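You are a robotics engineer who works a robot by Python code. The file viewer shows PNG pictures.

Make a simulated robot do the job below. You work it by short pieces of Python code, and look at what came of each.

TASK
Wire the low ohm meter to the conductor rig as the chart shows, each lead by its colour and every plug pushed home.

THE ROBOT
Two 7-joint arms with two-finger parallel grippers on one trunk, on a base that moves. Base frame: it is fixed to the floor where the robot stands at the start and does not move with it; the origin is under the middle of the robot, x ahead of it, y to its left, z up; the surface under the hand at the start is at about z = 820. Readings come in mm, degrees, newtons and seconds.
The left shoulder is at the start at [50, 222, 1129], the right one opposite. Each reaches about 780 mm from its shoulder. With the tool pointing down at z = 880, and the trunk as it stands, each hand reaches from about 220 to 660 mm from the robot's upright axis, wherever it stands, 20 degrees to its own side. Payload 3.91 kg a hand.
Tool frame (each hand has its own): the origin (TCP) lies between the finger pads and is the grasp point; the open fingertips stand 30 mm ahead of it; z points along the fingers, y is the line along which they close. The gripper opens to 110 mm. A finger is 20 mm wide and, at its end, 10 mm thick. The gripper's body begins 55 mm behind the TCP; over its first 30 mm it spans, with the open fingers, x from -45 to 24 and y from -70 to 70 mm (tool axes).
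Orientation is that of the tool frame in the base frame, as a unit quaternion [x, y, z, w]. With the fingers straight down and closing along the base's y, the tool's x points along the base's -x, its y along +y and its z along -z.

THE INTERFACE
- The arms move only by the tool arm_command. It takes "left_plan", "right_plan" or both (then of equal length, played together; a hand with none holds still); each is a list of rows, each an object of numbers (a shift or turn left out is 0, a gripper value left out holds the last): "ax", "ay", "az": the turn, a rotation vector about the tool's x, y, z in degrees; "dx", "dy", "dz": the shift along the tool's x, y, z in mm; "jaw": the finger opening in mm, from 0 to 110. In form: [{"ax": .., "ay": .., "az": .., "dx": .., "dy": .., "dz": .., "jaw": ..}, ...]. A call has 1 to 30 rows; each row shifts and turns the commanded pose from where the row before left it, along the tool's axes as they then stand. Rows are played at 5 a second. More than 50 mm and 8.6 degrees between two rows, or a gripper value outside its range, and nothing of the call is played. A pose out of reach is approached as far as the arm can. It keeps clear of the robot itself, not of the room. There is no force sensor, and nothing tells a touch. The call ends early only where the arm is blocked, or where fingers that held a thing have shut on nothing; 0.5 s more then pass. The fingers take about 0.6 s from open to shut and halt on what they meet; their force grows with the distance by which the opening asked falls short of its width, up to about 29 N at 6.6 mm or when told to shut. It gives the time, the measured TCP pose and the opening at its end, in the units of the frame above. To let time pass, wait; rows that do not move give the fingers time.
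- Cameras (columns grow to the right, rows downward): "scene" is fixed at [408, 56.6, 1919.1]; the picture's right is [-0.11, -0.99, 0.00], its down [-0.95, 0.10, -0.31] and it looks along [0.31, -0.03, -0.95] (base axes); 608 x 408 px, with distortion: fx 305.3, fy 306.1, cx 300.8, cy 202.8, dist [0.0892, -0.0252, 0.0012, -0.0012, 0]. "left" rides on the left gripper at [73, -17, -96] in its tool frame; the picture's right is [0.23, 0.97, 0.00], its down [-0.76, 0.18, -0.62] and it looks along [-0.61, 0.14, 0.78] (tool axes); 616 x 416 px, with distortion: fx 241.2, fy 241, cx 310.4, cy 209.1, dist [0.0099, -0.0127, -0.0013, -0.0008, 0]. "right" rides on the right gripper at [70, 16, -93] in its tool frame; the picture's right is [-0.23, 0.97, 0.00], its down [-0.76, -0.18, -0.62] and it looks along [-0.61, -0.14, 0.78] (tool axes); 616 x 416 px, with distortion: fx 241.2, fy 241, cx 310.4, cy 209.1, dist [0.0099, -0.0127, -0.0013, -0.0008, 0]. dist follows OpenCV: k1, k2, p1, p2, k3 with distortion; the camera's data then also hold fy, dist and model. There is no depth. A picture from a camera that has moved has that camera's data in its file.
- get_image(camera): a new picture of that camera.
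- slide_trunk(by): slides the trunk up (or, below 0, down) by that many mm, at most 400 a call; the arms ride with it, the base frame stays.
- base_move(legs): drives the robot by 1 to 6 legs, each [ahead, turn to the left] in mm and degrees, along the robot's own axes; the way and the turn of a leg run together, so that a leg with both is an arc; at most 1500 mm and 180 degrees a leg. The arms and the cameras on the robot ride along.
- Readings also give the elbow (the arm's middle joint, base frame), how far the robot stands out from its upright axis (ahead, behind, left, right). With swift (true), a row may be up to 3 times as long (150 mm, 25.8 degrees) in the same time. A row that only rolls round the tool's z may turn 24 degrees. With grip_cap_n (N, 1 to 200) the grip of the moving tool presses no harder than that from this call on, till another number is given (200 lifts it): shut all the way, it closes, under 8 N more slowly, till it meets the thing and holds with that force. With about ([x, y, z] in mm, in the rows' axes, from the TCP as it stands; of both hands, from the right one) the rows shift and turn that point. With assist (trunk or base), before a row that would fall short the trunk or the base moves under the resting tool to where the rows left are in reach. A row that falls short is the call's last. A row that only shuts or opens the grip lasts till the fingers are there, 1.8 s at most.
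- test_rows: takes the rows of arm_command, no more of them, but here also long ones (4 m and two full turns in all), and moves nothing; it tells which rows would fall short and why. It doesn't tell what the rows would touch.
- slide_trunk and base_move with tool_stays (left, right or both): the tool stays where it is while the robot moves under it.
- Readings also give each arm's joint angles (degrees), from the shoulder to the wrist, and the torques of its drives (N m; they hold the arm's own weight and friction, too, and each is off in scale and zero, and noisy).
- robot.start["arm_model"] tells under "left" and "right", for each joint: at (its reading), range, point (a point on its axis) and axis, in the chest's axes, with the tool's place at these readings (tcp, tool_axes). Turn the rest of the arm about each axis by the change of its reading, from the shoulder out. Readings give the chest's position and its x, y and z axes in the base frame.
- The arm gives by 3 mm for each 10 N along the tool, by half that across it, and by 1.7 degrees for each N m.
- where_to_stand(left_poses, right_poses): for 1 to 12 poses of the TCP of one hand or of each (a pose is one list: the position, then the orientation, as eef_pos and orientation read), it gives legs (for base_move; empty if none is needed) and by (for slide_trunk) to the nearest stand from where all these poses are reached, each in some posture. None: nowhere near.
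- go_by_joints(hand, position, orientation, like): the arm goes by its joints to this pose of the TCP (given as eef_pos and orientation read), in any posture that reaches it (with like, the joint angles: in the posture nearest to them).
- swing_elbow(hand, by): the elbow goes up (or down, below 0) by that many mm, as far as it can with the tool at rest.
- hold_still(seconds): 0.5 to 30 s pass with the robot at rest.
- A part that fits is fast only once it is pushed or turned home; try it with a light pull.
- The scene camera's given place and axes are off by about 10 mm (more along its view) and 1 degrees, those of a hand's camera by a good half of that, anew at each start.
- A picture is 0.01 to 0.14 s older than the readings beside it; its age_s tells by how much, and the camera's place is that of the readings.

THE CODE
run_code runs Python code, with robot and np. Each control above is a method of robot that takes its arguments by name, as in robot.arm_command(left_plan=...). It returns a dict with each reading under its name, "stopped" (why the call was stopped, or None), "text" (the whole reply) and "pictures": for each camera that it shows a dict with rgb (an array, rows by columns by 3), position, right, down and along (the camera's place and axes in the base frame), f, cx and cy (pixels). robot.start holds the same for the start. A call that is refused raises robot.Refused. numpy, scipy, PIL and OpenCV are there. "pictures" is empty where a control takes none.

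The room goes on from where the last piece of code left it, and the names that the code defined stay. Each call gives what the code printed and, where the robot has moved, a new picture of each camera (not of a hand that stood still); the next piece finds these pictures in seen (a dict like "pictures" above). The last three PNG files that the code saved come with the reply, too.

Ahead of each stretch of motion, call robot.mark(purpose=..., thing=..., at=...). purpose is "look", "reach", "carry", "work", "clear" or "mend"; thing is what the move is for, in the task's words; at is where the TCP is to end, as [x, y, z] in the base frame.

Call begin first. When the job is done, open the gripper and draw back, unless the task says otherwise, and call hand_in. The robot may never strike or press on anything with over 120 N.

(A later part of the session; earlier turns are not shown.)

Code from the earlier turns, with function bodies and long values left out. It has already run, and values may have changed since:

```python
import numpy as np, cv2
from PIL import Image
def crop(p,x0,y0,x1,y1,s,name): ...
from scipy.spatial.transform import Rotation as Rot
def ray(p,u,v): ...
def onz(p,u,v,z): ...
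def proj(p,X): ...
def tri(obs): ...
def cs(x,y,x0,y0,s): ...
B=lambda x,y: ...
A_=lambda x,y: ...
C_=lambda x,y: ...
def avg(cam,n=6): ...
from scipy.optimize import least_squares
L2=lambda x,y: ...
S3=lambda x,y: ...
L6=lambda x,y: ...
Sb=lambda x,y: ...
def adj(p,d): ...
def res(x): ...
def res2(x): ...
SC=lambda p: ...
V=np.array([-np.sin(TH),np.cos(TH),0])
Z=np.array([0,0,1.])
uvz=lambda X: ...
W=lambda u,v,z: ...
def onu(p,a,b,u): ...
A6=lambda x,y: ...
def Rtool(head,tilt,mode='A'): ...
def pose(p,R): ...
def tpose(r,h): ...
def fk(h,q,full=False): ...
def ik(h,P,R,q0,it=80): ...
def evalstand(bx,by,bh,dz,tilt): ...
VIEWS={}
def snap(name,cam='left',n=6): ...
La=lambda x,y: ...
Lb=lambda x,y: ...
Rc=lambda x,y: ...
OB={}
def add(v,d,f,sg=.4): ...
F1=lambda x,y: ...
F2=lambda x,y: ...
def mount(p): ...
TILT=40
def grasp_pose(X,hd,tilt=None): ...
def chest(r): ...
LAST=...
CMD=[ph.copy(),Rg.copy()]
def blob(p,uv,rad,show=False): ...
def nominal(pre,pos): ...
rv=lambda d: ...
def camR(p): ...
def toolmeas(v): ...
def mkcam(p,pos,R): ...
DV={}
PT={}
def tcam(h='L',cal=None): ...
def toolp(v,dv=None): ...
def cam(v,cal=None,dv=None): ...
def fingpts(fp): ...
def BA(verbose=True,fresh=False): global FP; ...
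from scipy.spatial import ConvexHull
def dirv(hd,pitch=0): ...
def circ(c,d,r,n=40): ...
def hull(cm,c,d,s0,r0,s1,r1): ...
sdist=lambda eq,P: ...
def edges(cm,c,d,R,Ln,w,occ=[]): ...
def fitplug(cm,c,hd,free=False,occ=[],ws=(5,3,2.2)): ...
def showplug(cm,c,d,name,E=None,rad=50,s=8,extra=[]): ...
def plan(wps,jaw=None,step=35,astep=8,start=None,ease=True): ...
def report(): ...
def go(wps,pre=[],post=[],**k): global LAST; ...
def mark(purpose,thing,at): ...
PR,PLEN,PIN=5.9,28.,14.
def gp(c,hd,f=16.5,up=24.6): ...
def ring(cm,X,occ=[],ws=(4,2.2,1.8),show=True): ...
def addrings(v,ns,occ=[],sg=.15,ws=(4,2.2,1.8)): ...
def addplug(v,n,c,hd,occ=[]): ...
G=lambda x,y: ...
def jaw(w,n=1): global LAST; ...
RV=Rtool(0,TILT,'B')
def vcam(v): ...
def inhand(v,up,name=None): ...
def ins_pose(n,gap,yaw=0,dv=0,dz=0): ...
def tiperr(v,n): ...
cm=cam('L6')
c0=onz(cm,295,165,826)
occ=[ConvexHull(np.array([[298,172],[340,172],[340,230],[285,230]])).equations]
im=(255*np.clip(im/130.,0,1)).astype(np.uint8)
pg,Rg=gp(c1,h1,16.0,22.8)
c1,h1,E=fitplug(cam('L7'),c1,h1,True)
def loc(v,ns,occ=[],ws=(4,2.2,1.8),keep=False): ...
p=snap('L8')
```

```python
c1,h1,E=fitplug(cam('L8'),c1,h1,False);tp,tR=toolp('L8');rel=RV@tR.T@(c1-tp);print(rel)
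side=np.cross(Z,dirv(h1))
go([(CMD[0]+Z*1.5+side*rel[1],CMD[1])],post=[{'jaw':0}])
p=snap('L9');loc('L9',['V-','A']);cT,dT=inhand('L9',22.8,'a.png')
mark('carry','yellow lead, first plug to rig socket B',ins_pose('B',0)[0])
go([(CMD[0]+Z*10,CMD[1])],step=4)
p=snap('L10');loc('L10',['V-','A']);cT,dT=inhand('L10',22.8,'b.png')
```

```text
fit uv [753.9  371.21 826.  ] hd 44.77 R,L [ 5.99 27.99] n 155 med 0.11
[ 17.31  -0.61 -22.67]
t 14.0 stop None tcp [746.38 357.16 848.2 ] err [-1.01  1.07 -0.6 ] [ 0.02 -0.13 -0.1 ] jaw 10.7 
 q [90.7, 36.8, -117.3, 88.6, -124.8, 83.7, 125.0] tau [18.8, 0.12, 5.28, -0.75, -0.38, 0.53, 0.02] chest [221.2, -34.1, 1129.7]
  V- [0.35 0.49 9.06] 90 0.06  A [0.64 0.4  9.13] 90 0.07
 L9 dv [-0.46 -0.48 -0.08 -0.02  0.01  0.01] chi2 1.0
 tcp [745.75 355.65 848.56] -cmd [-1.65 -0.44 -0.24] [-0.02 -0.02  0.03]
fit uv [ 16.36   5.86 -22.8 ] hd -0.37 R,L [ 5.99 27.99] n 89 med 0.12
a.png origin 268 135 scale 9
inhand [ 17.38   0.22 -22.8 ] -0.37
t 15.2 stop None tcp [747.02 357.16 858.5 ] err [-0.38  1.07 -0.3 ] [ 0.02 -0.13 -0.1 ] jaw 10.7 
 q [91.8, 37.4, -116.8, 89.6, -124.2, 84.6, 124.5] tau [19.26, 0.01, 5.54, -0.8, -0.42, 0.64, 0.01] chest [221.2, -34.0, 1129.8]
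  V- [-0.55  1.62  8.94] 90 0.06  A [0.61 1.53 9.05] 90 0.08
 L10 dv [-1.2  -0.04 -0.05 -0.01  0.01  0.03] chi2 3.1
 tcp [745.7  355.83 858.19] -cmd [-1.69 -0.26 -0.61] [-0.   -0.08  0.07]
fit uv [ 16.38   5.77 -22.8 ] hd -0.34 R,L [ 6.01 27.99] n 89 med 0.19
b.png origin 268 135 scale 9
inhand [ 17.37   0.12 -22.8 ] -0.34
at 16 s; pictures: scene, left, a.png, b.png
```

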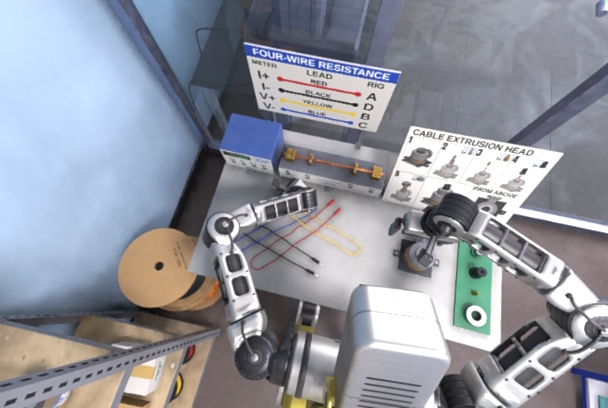

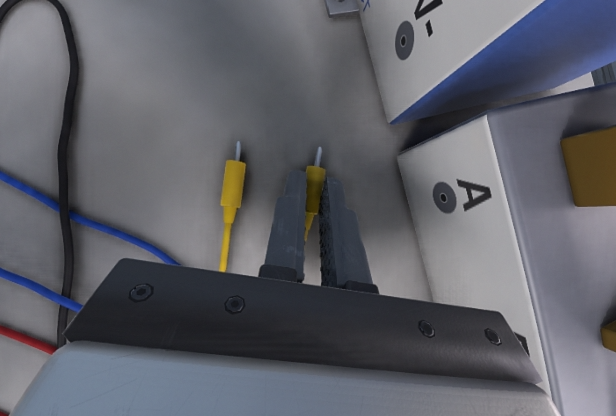

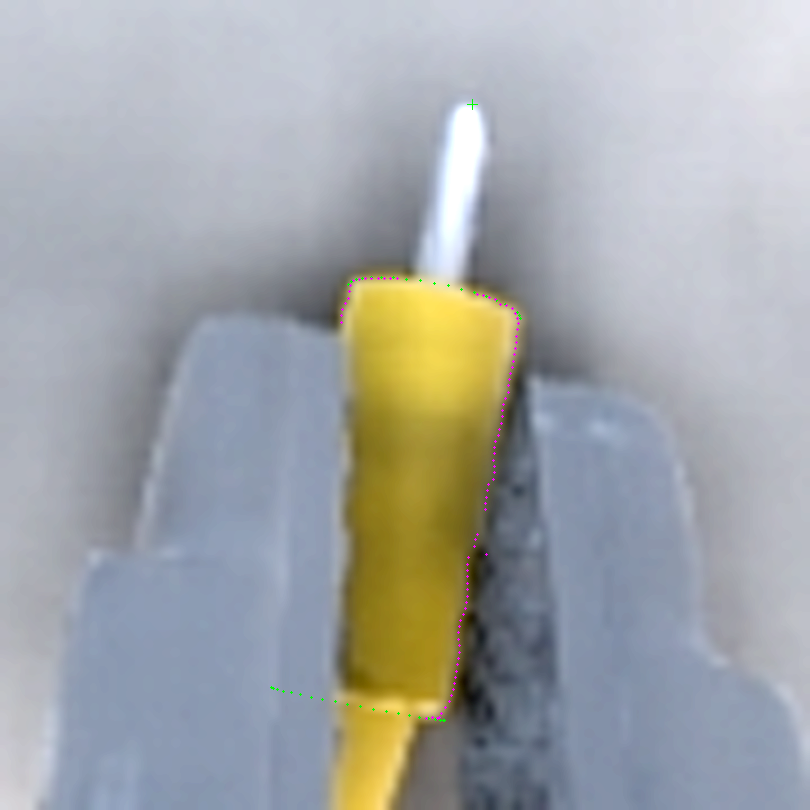

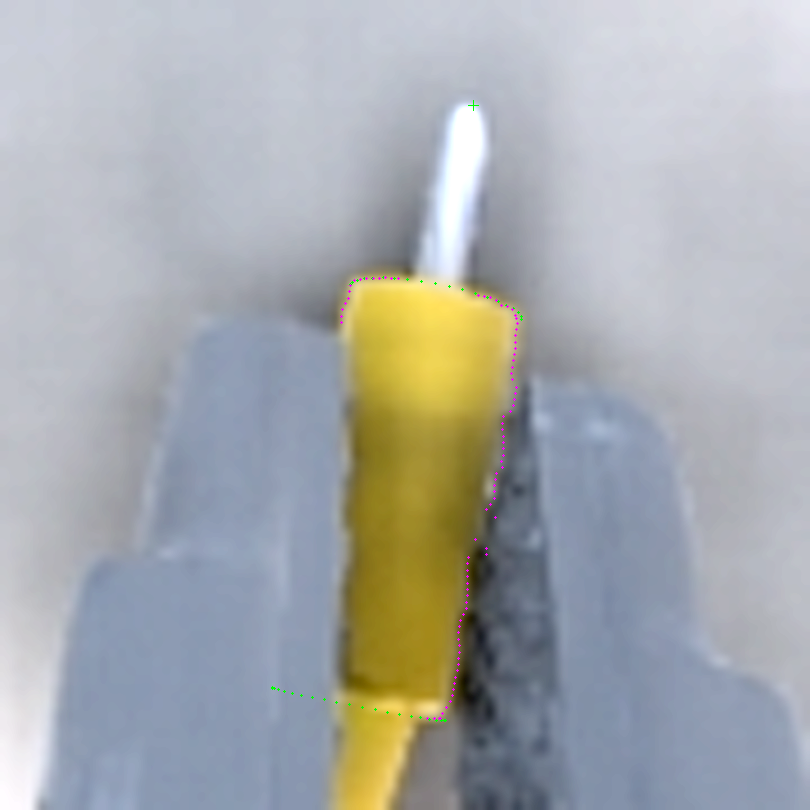

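```python
UP=22.7
def go(wps,pre=[],post=[],**k):
    global LAST
    kw={a:k.pop(a) for a in('grip_cap_n',) if a in k}
    rows=pre+plan(wps,**k)+post;assert len(rows)<=30,len(rows)
    LAST=robot.arm_command(left_plan=rows,**kw);CMD[:]=[np.array(wps[-1][0]),np.array(wps[-1][1])];report()
    if LAST['stopped']:
        CMD[:]=tpose(LAST,'left');raise RuntimeError(LAST['stopped'])
go([(W(740,335,880),Rtool(28,TILT,'B')),(W(735,312,883),Rtool(10,TILT,'B'))],step=12,astep=5)
p=snap('L11');loc('L11',['V-','A','B'],keep=True);cT,dT=inhand('L11',UP,'a.png')
crop(avg('right',3),360,20,616,220,4,'b.png')
```

```text
t 17.9 stop None tcp [732.46 313.44 882.5 ] err [-2.54  1.44 -0.5 ] [ 0.19 -0.12  0.06] jaw 10.7 
 q [98.8, 46.2, -120.9, 108.9, -135.3, 70.8, 106.5] tau [17.19, -0.72, 5.83, -0.4, -0.49, 0.11, 0.01] chest [221.3, -34.7, 1129.6]
  A [ 0.98 -1.86  9.18] 90 0.07  B [ 0.39 -2.04  9.14] 90 0.05
 L11 dv [ 0.42 -1.03  0.73 -0.06 -0.02  0.01] chi2 4.1
 tcp [733.17 312.24 882.47] -cmd [-1.83  0.24 -0.53] [ 0.08 -0.16  0.1 ]
fit uv [ 16.42   5.6  -22.7 ] hd 0.48 R,L [ 5.96 28.  ] n 88 med 0.49
a.png origin 268 135 scale 9
inhand [ 17.35  -0.05 -22.7 ] 0.48
at 18 s; pictures: scene, left, a.png, b.png
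```

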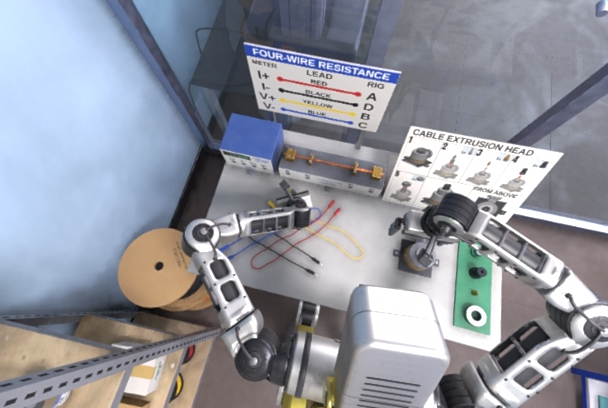

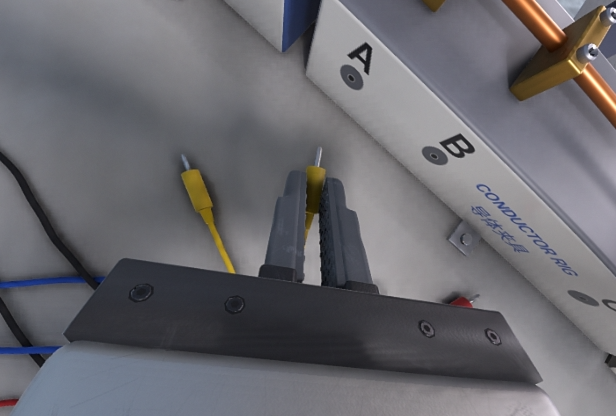

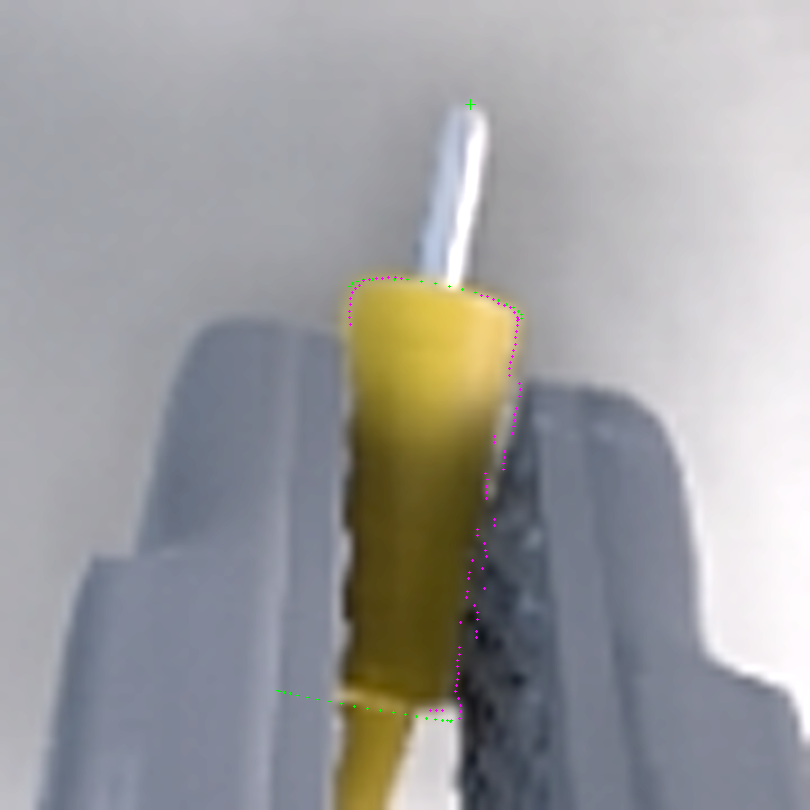

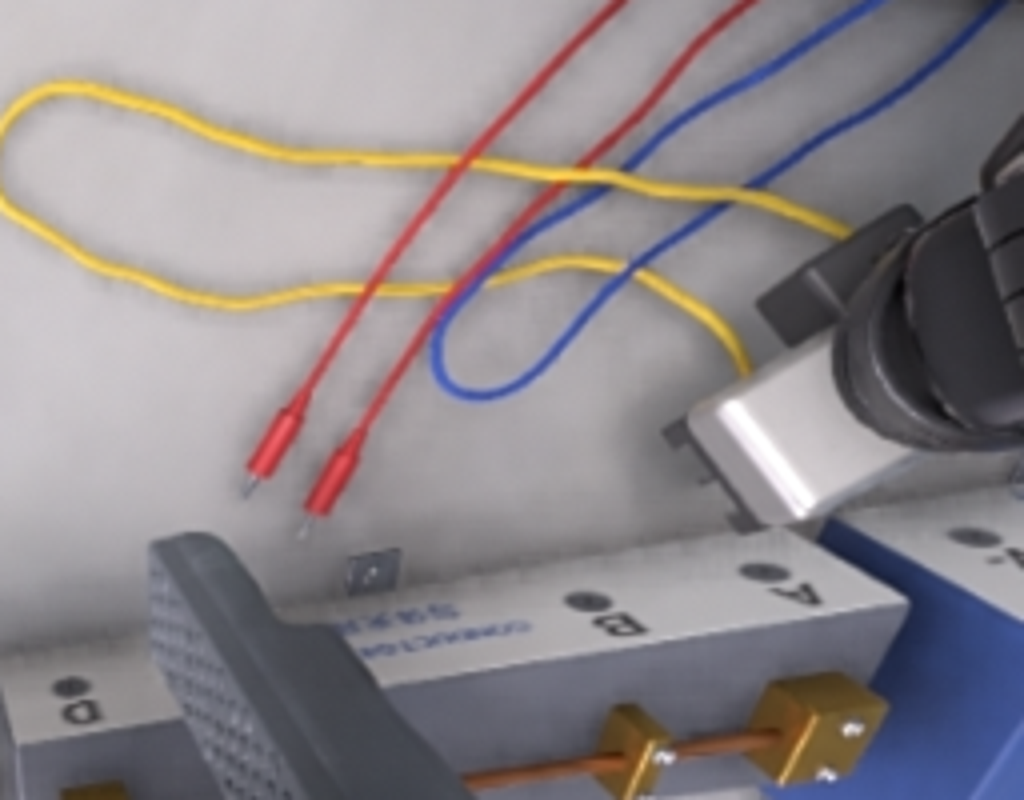

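```python
def setplug(f,y,up,yaw=0):
    global cT,dT
    cT=RV.T@np.array([f,y,-up]);dT=RV.T@dirv(yaw)
setplug(17.35,.2,22.7,.2)
go([(W(740,284,881),Rtool(-12,TILT,'B')),ins_pose('B',12)],step=12,astep=5)
p=snap('L12');loc('L12',['A','B','C'],keep=True);BA();tiperr('L12','B')
def showtip(v,n,name,rad=45,s=9):
    tp,tR=toolp(v);showplug(cam(v),tp+tR@cT,tR@dT,name,None,rad,s,[PT[n]])
showtip('L12','B','a.png',65,7)
```

```text
t 20.0 stop None tcp [761.86 272.59 881.7 ] err [-1.85  0.68  1.02] [ 0.21 -0.07  0.02] jaw 10.7 
 q [99.9, 47.0, -123.1, 105.4, -135.7, 48.1, 82.1] tau [17.24, -1.12, 5.98, -0.51, -0.44, -0.19, 0.04] chest [221.5, -34.4, 1128.8]
  A [ 0.87 -2.07  9.21] 90 0.07  B [-0.04 -2.36  9.21] 90 0.05  C [-4.35 -3.32  9.35] 90 0.07
 L12 dv [ 0.79 -0.69  0.01  0.12 -0.05  0.16] chi2 6.7
 tcp [762.21 271.49 880.47] -cmd [-1.5  -0.42 -0.21] [ 0.36 -0.14  0.22]
chi2 87.7 158 L [ 5.85 -2.85  1.08  0.29  0.27 -0.39] [0.52 0.27 0.75 0.1  0.09 0.09] FP [ 9.52 30.13 -0.68] zplug 825.62
L0 [ 0.05  0.15  0.1   0.11 -0.07  0.07] max blue2 [0.68 0.23]
L1 [-0.15  0.25 -0.16  0.08  0.05  0.13] max blue1 [-0.68  0.21]
L11 [ 0.25 -0.71  0.43 -0.04 -0.03 -0.02] max B [ 0.04 -0.01]
L12 [ 0.4  -0.03 -0.    0.04 -0.02  0.04] max B [0.01 0.03]
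L2 [-0.02 -0.17  0.23  0.06  0.11  0.06] max y2 [0.05 0.1 ]
L3 [-0.4   0.32 -0.39  0.02  0.05 -0.05] max V- [0.03 0.07]
L4 [ 0.61 -0.08 -0.32  0.06  0.   -0.06] max V- [-0.03  0.12]
L5 [-0.07 -0.21 -0.16 -0.07  0.04 -0.02] max V- [ 0.03 -0.1 ]
L6 [-0.07  0.75  0.23  0.04 -0.03  0.13] max A [0.02 0.05]
L7 [-0.47 -0.4  -0.01 -0.   -0.   -0.02] max A [0.01 0.03]
R0 [ 0.21  0.06  0.28  0.02 -0.11 -0.08] max scrR [-0.95 -0.18]
R1 [-0.32  0.09 -0.19  0.    0.11  0.09] max y1 [-0.84 -0.02]
S0 None max blk2 [0.68 0.24]
I+ [821.91 558.29 857.69] [0.7  0.65 0.95]
I- [821.75 518.11 857.69] [0.61 0.53 0.95]
V+ [821.61 478.04 857.69] [0.55 0.44 0.95]
V- [821.44 437.85 857.69] [0.51 0.37 0.95]
A [821.03 347.72 857.7 ] [0.39 0.29 0.9 ]
B [820.67 272.53 857.69] [0.42 0.32 0.9 ]
C [819.91 112.5  857.7 ] [0.66 0.57 0.9 ]
D [819.56  37.73 857.7 ] [0.79 0.6  0.91]
blue1 [506.23 505.49 825.53] [0.69 0.67 1.02]
blue2 [477.69 476.82 825.53] [0.71 0.68 1.02]
blk1 [536.89 178.68 825.6 ] [0.91 0.82 1.04]
blk2 [495.05 186.98 825.59] [0.84 0.81 1.04]
red1 [759.78 168.86 825.67] [0.93 0.62 1.04]
y1 [748.81 382.82 825.81] [0.35 0.28 1.02]
y2 [708.66 391.68 825.64] [0.34 0.31 1.01]
[ 0.01  0.03 -0.28 -0.12 -0.41  0.14  0.12  0.97  0.18 -0.09 -0.03 -0.17
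  0.08 -0.37]
Traceback (most recent call last):
  File "code25", line 6, in <module>
    p=snap('L12');loc('L12',['A','B','C'],keep=True);BA();tiperr('L12','B')
                                                          ^^^^^^
NameError: name 'tiperr' is not defined
at 20 s; pictures: scene, left
```

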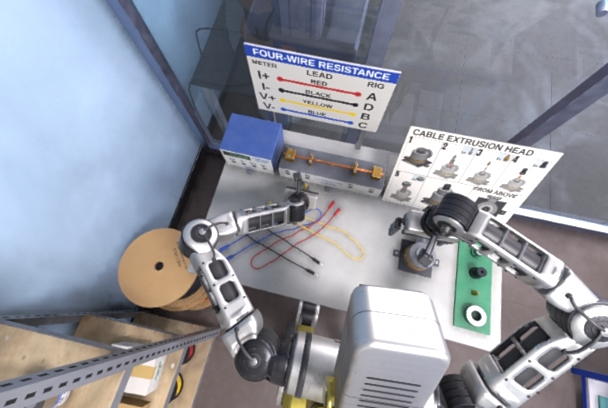

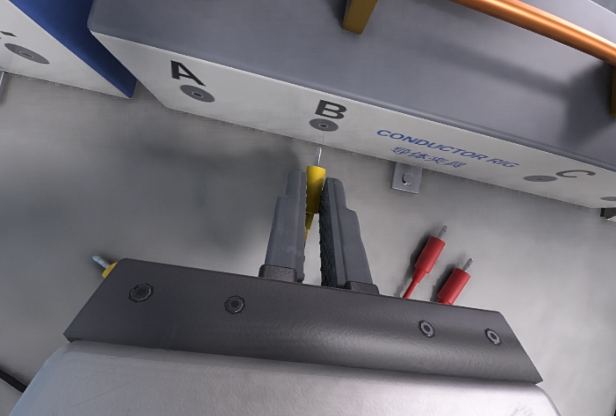

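```python
def tiperr(v,n):
    tp,tR=toolp(v);e=uvz(tp+tR@(cT+dT*(PLEN/2+PIN))-PT[n]);print('tip-socket',e,'dir',uvz(tR@dT)[1:]*57.3);return e
def showtip(v,n,name,rad=45,s=9):
    tp,tR=toolp(v);showplug(cam(v),tp+tR@cT,tR@dT,name,None,rad,s,[PT[n]])
ZP=825.7;HD=-19.27
loc('L9',['V-','A']);UP=toolp('L9')[0][2]-ZP;print(UP)
cT,dT=inhand('L10',UP);cT,dT=inhand('L12',UP)
print('tip px',onz(vcam('L12'),319.6,146.1,-UP))
q=onz(vcam('L12'),319.6,146.1,-UP);setplug((RV@cT)[0],q[1],UP,0)
e=tiperr('L12','B');showtip('L12','B','a.png',65,7)
```

```text
V- [-0.21  0.28  9.06] 90 0.06  A [-0.04  0.27  9.13] 90 0.07
 L9 dv [-0.59 -0.36 -0.15 -0.02  0.01  0.01] chi2 1.1
 tcp [745.58 355.73 848.48] -cmd [-18.13  83.81 -32.19] [-0.03 -0.01 64.11]
22.782810531560244
fit uv [ 16.47   5.88 -22.78] hd -0.47 R,L [ 6.   27.99] n 89 med 0.23
inhand [ 17.49   0.2  -22.78] -0.47
fit uv [ 16.63   5.45 -22.78] hd 1.35 R,L [ 6. 28.] n 87 med 0.52
inhand [ 17.5   -0.26 -22.78] 1.35
tip px [ 45.45   0.29 -22.78]
tip-socket [-13.5   -0.13   0.08] dir [0.02 0.13]
a.png origin 248 115 scale 7
at 20 s; pictures: a.png
```

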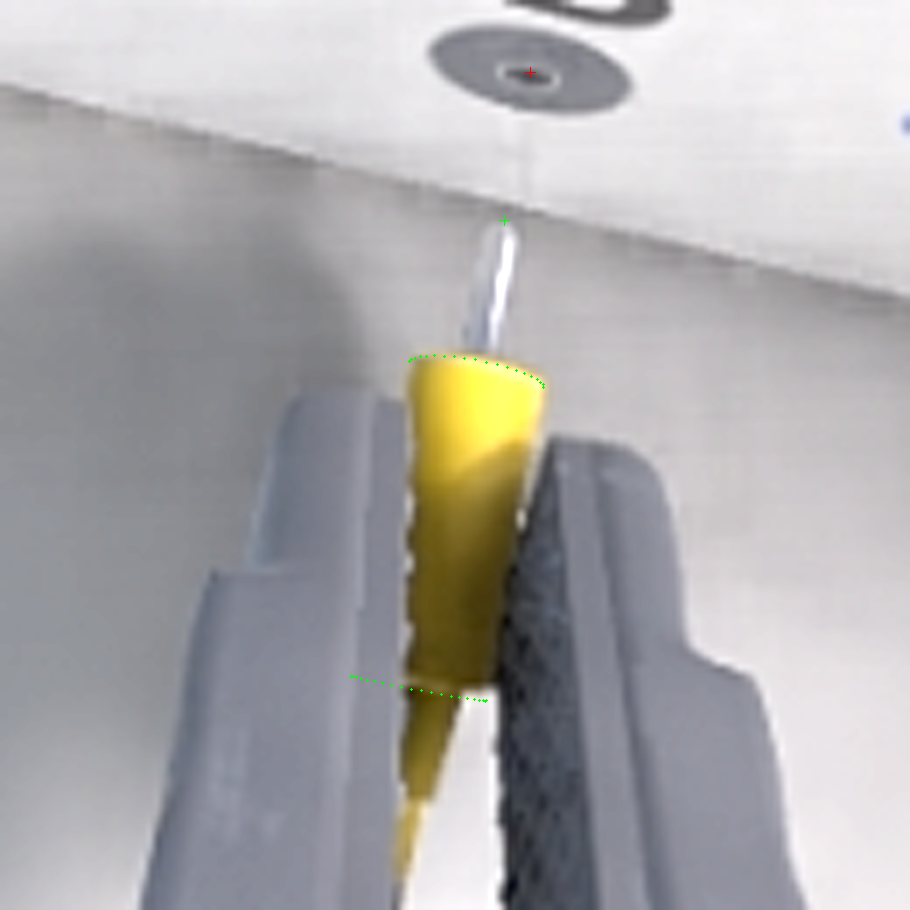

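```python
AX=dirv(HD)
mark('work','yellow lead, push plug home in B',CMD[0]+AX*28)
go([(CMD[0]+AX*12.5-V*e[1]-Z*e[2],CMD[1])],step=5)
p=snap('L13');loc('L13',['A','C','V-']);e=tiperr('L13','B');showtip('L13','B','a.png',50,9)
```

```text
t 21.3 stop None tcp [775.24 272.44 881.  ] err [-0.97  0.45  0.41] [ 0.17 -0.08  0.13] jaw 10.7 
 q [100.5, 45.0, -124.1, 102.2, -133.9, 46.2, 81.4] tau [17.0, -1.81, 6.19, -0.94, -0.41, -0.23, 0.01] chest [221.5, -34.3, 1129.0]
  A [-0.72  2.63  8.92] 90 0.05  C [3.79 2.83 9.01] 90 0.1  V- [-2.59  2.6   8.78] 69 0.08
 L13 dv [-0.99 -0.08  0.16  0.06 -0.02  0.01] chi2 2.5
 tcp [774.12 272.03 880.66] -cmd [-2.09  0.05  0.07] [ 0.24 -0.04  0.17]
tip-socket [-1.04 -0.03  0.22] dir [0.1  0.04]
a.png origin 263 130 scale 9
at 21 s; pictures: scene, left, a.png
```

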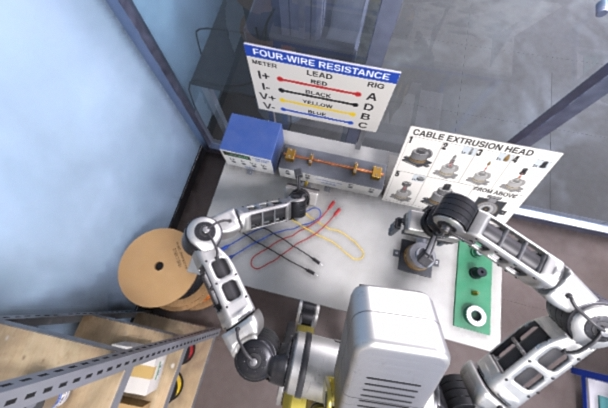

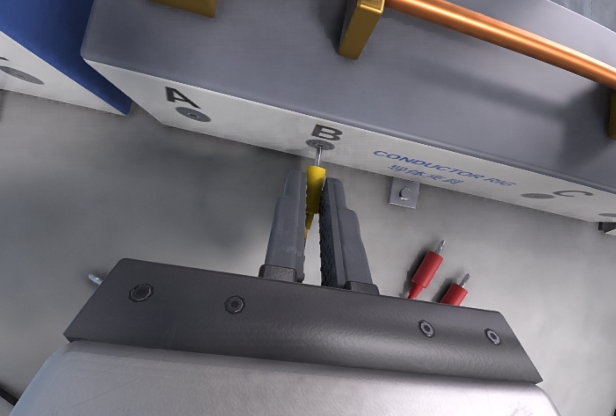

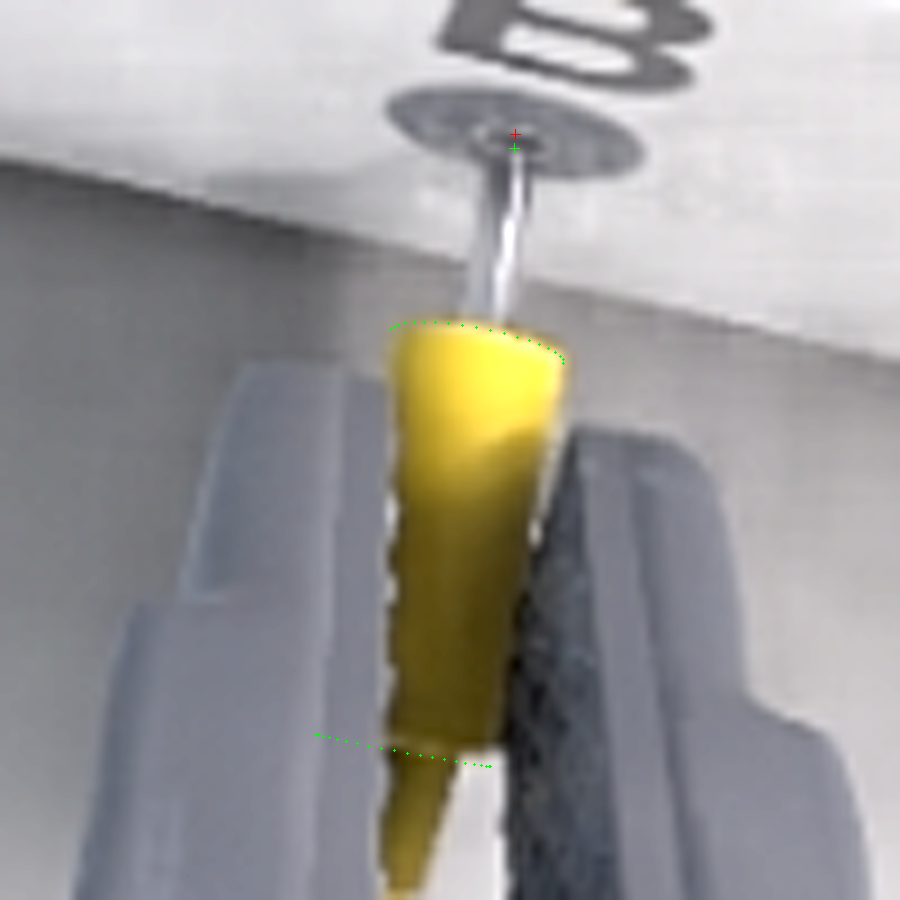

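```python
def base_tau():
    global TAU0;TAU0=np.array(LAST['left_joint torques'])
def force():
    q=LAST['left_joint angles'];p,R,pts,ax=fk('left',q,True);p=p+R@(cT+dT*14);J=np.cross(ax,p-pts)/1000;w=1/np.array([.5,.5,.3,.3,.08,.12,.04])
    F=np.linalg.lstsq(J*w[:,None],(np.array(LAST['left_joint torques'])-TAU0)*w,rcond=None)[0];F=uvz(chest(LAST)[1]@F);print(' push N',F.round(1));return F
base_tau()
go([(CMD[0]+AX*6,CMD[1])],step=3);force()
p=snap('L14');loc('L14',['A','C','V-']);e=tiperr('L14','B');showtip('L14','B','a.png',50,9)
```

```text
t 21.9 stop None tcp [776.54 272.04 882.4 ] err [-5.67  0.08  1.81] [0.46 0.12 0.25] jaw 10.7 
 q [100.5, 44.5, -124.0, 101.4, -132.9, 46.1, 80.6] tau [20.03, -2.46, 7.07, -2.43, -0.96, -0.57, -0.01] chest [220.1, -34.3, 1129.7]
 push N [ 4.6 -0.5  0.8]
  A [ 0.04 -0.23  9.15] 90 0.06  C [-0.72  0.16  9.19] 90 0.08  V- [ 0.67 -0.46  9.02] 69 0.08
 L14 dv [ 0.26  0.16 -0.48  0.02  0.   -0.03] chi2 0.8
 tcp [775.83 272.01 880.89] -cmd [-6.38  0.05  0.3 ] [0.36 0.16 0.19]
tip-socket [0.59 0.01 0.29] dir [ 0.12 -0.16]
a.png origin 263 130 scale 9
at 22 s; pictures: scene, a.png
```

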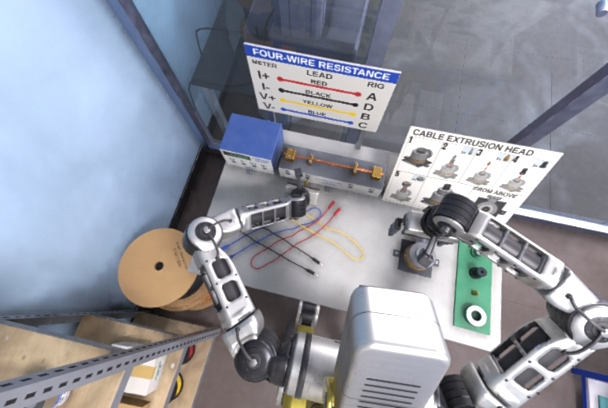

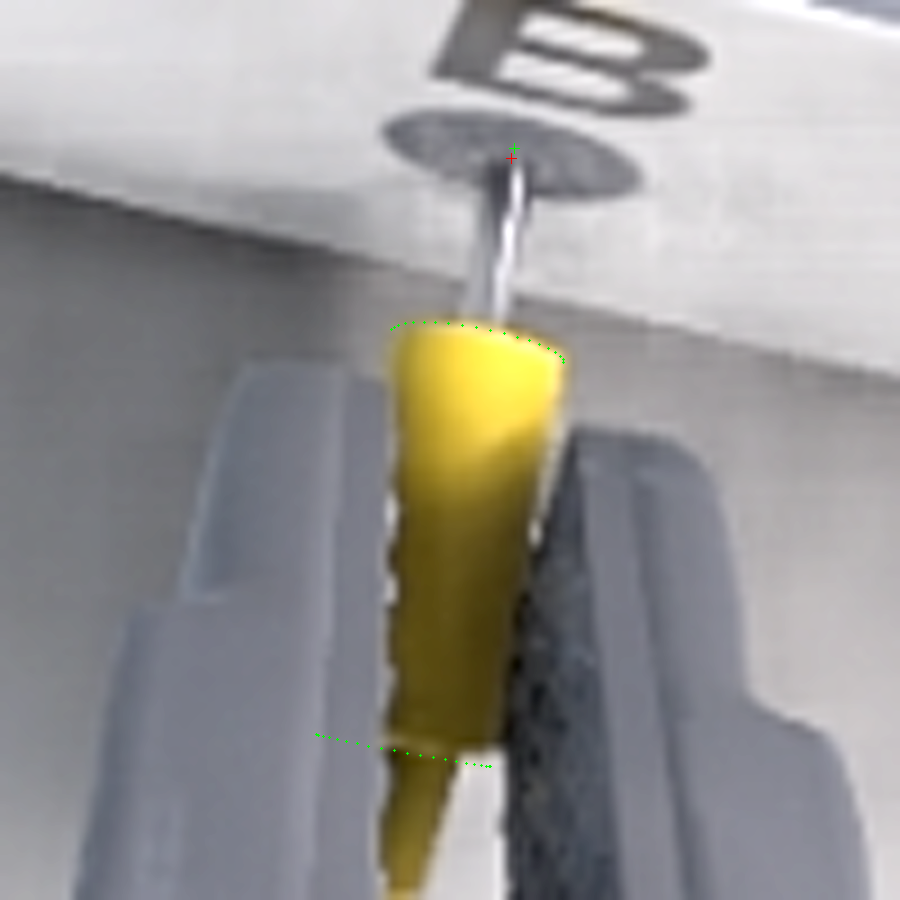

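```python
def zoom(vs,name,x0=300,y0=120,w=40,h=55,s=12,gam=1):
    o=[]
    for v in vs:
        im=VIEWS[v]['rgb'][y0:y0+h,x0:x0+w].astype(np.float32);lo,hi=np.percentile(im,[.5,99.5]);im=cv2.resize(im,None,fx=s,fy=s,interpolation=cv2.INTER_LANCZOS4)
        o.append((255*np.clip((im-lo)/(hi-lo),0,1)**gam).astype(np.uint8))
    Image.fromarray(np.hstack(o)).save(name)
VIEWS['L14']['rgb']=avg('left',20)['rgb']
zoom(['L12','L13','L14'],'a.png',y0=115,h=60)
zoom(['L9','L10','L11'],'b.png',y0=135,h=90,s=10)
```

```text
at 22 s; pictures: a.png, b.png
```

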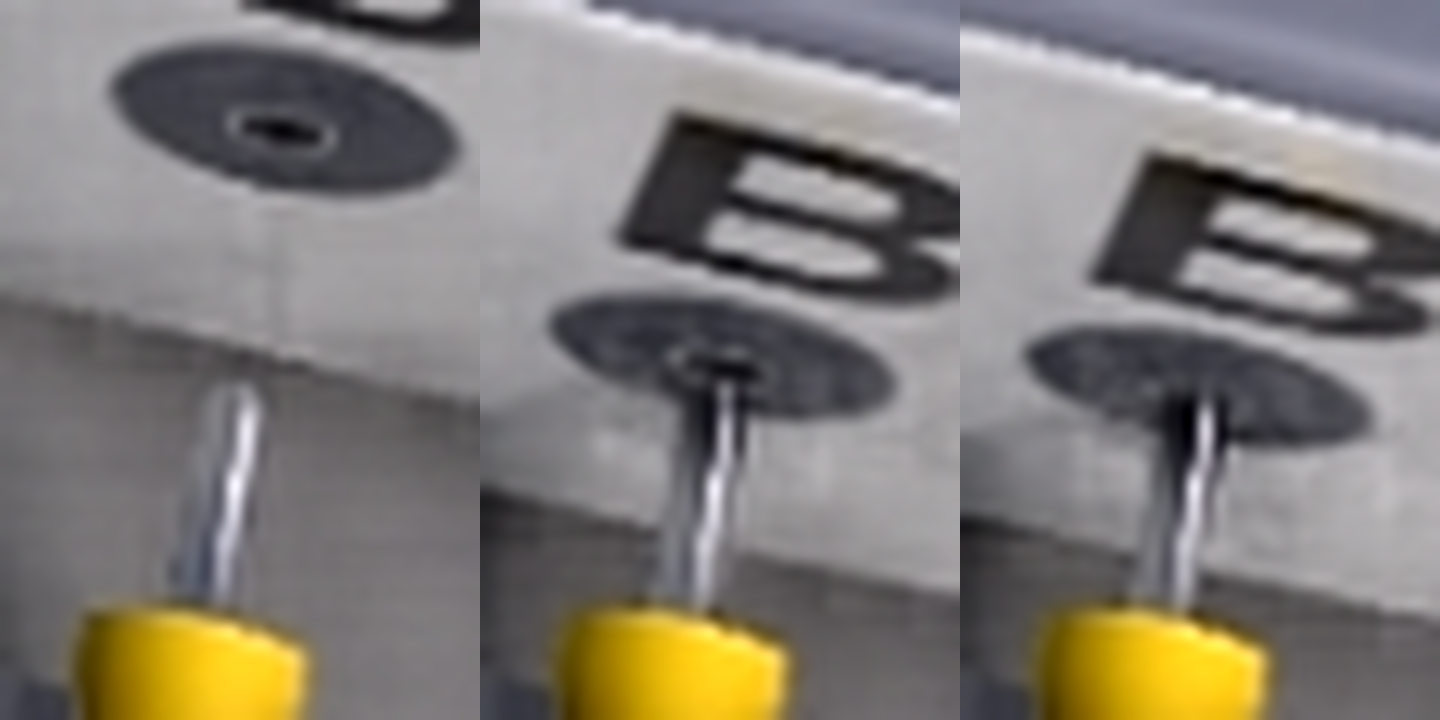

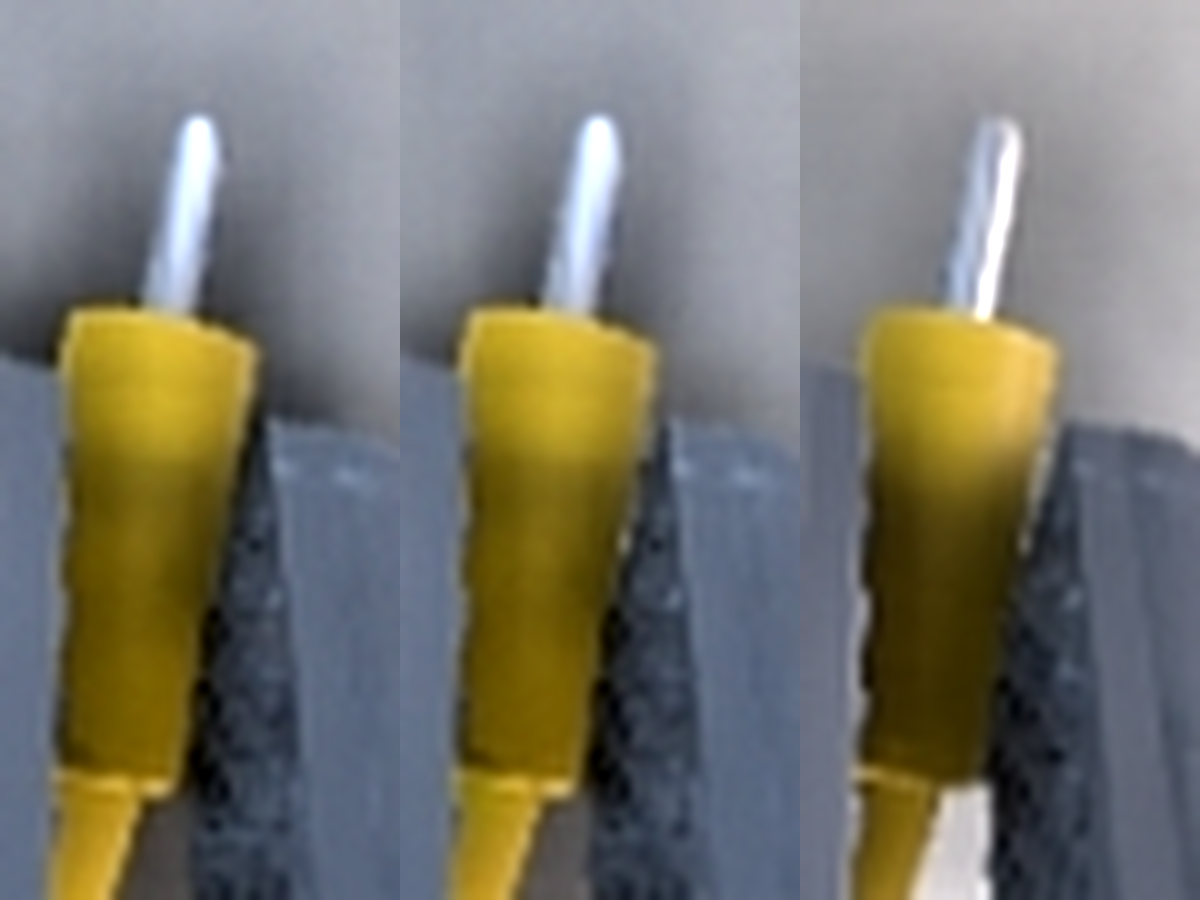

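```python
go([(CMD[0]+AX*5-Z*.4,CMD[1])],step=2.5);force()
p=snap('L15');loc('L15',['A','C','V-']);e=tiperr('L15','B');zoom(['L13','L14','L15'],'a.png',y0=125,h=60)
```

```text
t 23.0 stop None tcp [782.95 272.77 883.9 ] err [-4.26  0.84  3.71] [ 0.25 -0.13  0.3 ] jaw 10.7 
 q [100.2, 43.8, -123.7, 99.7, -132.4, 45.4, 80.0] tau [17.03, -2.6, 6.14, -1.87, -0.57, -0.63, -0.01] chest [220.1, -34.3, 1129.7]
 push N [ 5.2 -1.3 -3.4]
  A [ 0.75 -0.29  9.16] 90 0.07  C [-0.05  0.62  9.23] 90 0.09  V- [ 1.43 -0.83  9.  ] 68 0.06
 L15 dv [ 0.   -0.52 -0.6   0.14 -0.04 -0.03] chi2 3.2
 tcp [783.23 272.03 882.  ] -cmd [-3.98  0.1   1.81] [ 0.4  -0.17  0.27]
tip-socket [8.12 0.11 1.67] dir [0.2  0.17]
at 23 s; pictures: scene, left, a.png
```

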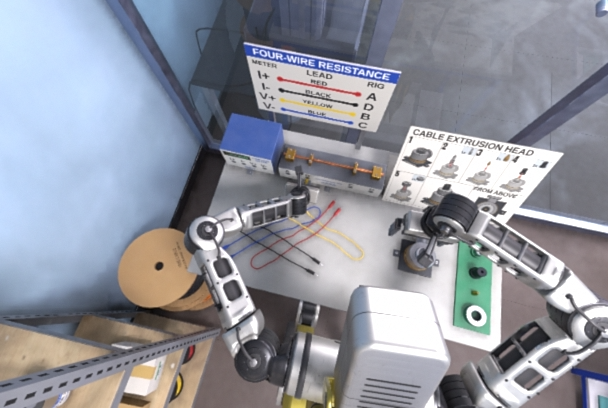

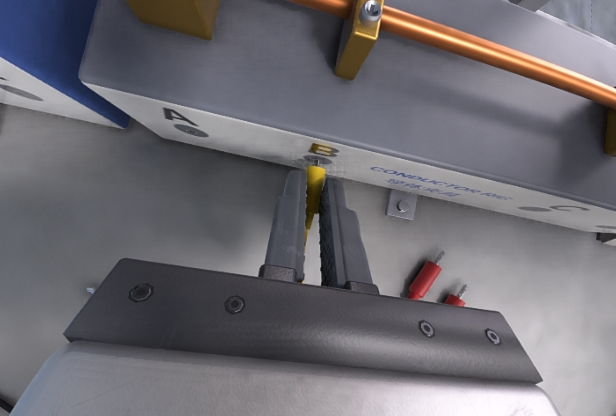

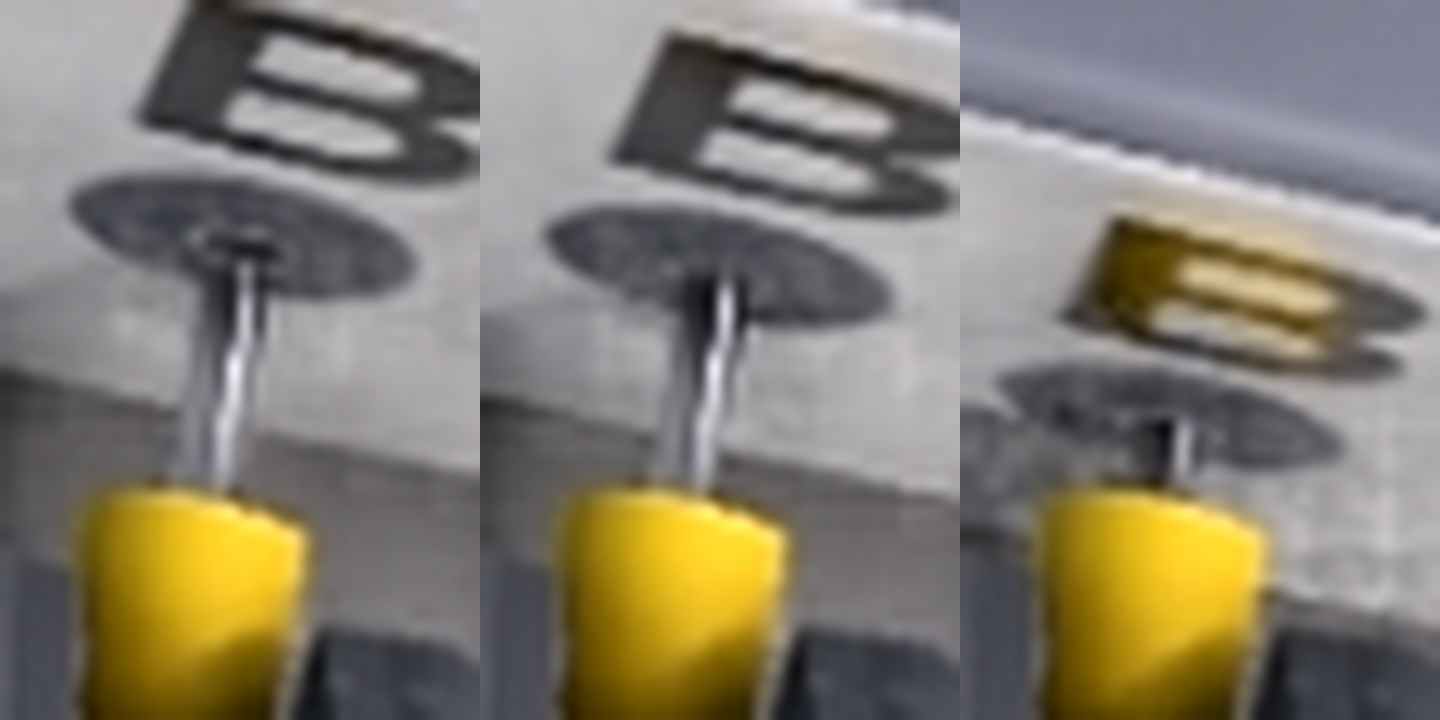

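```python
go([(CMD[0]+AX*2+Z*1.6,CMD[1]),(CMD[0]+AX*12+Z*1.4,CMD[1])],step=3);force()
p=snap('L16');loc('L16',['A','C','V-']);e=tiperr('L16','B');zoom(['L15','L16'],'a.png',x0=285,w=65,y0=140,h=85,s=10)
```

```text
t 24.3 stop None tcp [788.93 272.6  883.8 ] err [-10.28   0.73   2.21] [0.4  0.48 0.25] jaw 10.7 
 q [100.1, 42.8, -123.5, 97.5, -129.8, 44.8, 77.8] tau [21.52, -3.33, 7.72, -3.89, -1.5, -1.45, 0.0] chest [219.4, -34.0, 1129.6]
 push N [12.9 -2.6 -2. ]
  A [ 1.02 -1.71  9.3 ] 90 0.1  C [-3.64 -2.76  9.7 ] 83 0.1  V- [ 1.99 -1.62  8.94] 65 0.09
 L16 dv [ 0.37 -0.45 -0.31  0.05 -0.02  0.05] chi2 1.5
 tcp [788.92 271.92 882.75] -cmd [-10.29   0.05   1.15] [0.45 0.49 0.28]
tip-socket [13.54  0.03  1.88] dir [ 0.21 -0.49]
at 24 s; pictures: scene, left, a.png
```

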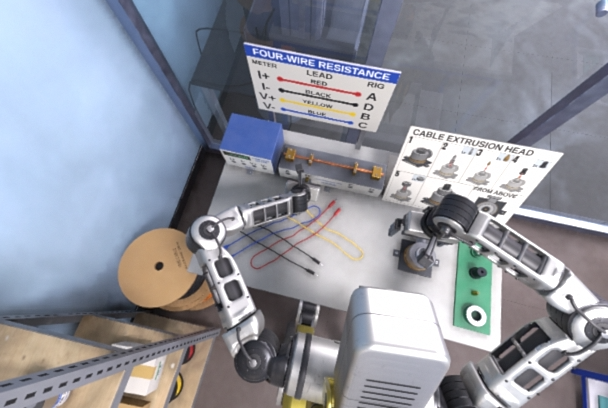

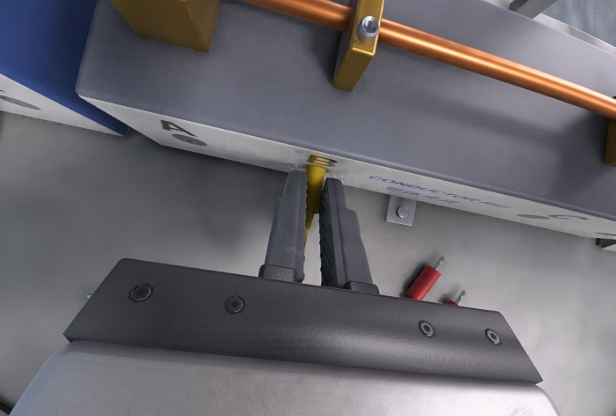

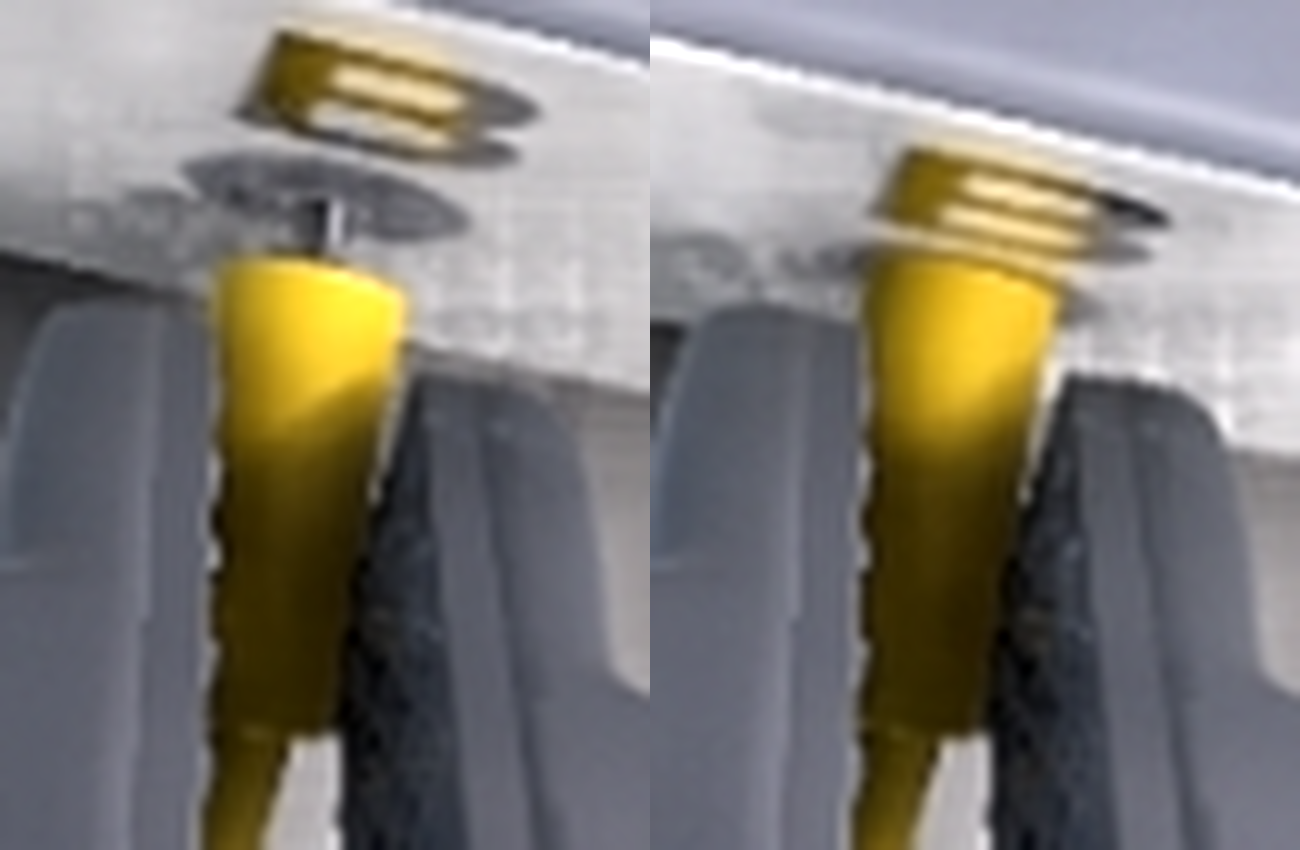

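```python
go([(CMD[0]+AX*4,CMD[1])],step=3);force()
p=snap('L17');loc('L17',['A','C','V-']);e=tiperr('L17','B')
mark('work','yellow lead, light pull on plug in B',CMD[0]-AX*15)
go([(CMD[0]-AX*15+Z*.4,CMD[1])],step=5);force()
p=snap('L18');loc('L18',['A','C','V-']);e=tiperr('L18','B');zoom(['L16','L17','L18'],'a.png',x0=293,w=48,y0=140,h=85,s=10)
```

```text
t 25.1 stop None tcp [789.44 272.67 883.7 ] err [-13.77   0.82   2.11] [0.08 1.31 0.43] jaw 10.9 
 q [100.2, 42.5, -123.5, 96.8, -128.0, 44.6, 76.6] tau [23.23, -4.18, 8.72, -5.09, -2.13, -2.25, 0.01] chest [219.0, -33.7, 1130.8]
 push N [20.1 -4.5 -3.4]
  A [ 0.32 -0.79  9.25] 90 0.09  C [0.94 1.49 9.4 ] 88 0.12  V- [ 1.48 -1.95  8.89] 63 0.07
 L17 dv [ 0.03 -0.1  -0.15  0.2  -0.07 -0.07] chi2 3.9
 tcp [789.53 271.91 882.72] -cmd [-13.68   0.05   1.13] [0.31 1.32 0.4 ]
tip-socket [13.81  0.05  1.21] dir [ 0.33 -1.32]
t 26.4 stop None tcp [790.1 272.9 882. ] err [1.89 0.97 0.01] [ 0.05 -0.06  0.11] jaw 10.7 
 q [99.6, 43.7, -122.9, 98.6, -131.5, 45.1, 78.7] tau [17.09, -1.24, 6.37, 0.32, -0.17, -0.16, 0.06] chest [223.1, -34.6, 1130.2]
 push N [-5.2  0.2  3.1]
  A [-0.76  2.05  8.97] 90 0.09  C [1.92 1.12 9.37] 84 0.1  V- [-2.88  2.01  8.54] 60 0.11
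 L18 dv [-0.63 -0.23  0.68  0.16 -0.06  0.08] chi2 5.2
 tcp [788.8  272.14 881.82] -cmd [ 0.59  0.22 -0.18] [ 0.19 -0.07  0.23]
tip-socket [13.65  0.11  1.4 ] dir [0.16 0.07]
at 27 s; pictures: scene, a.png
```

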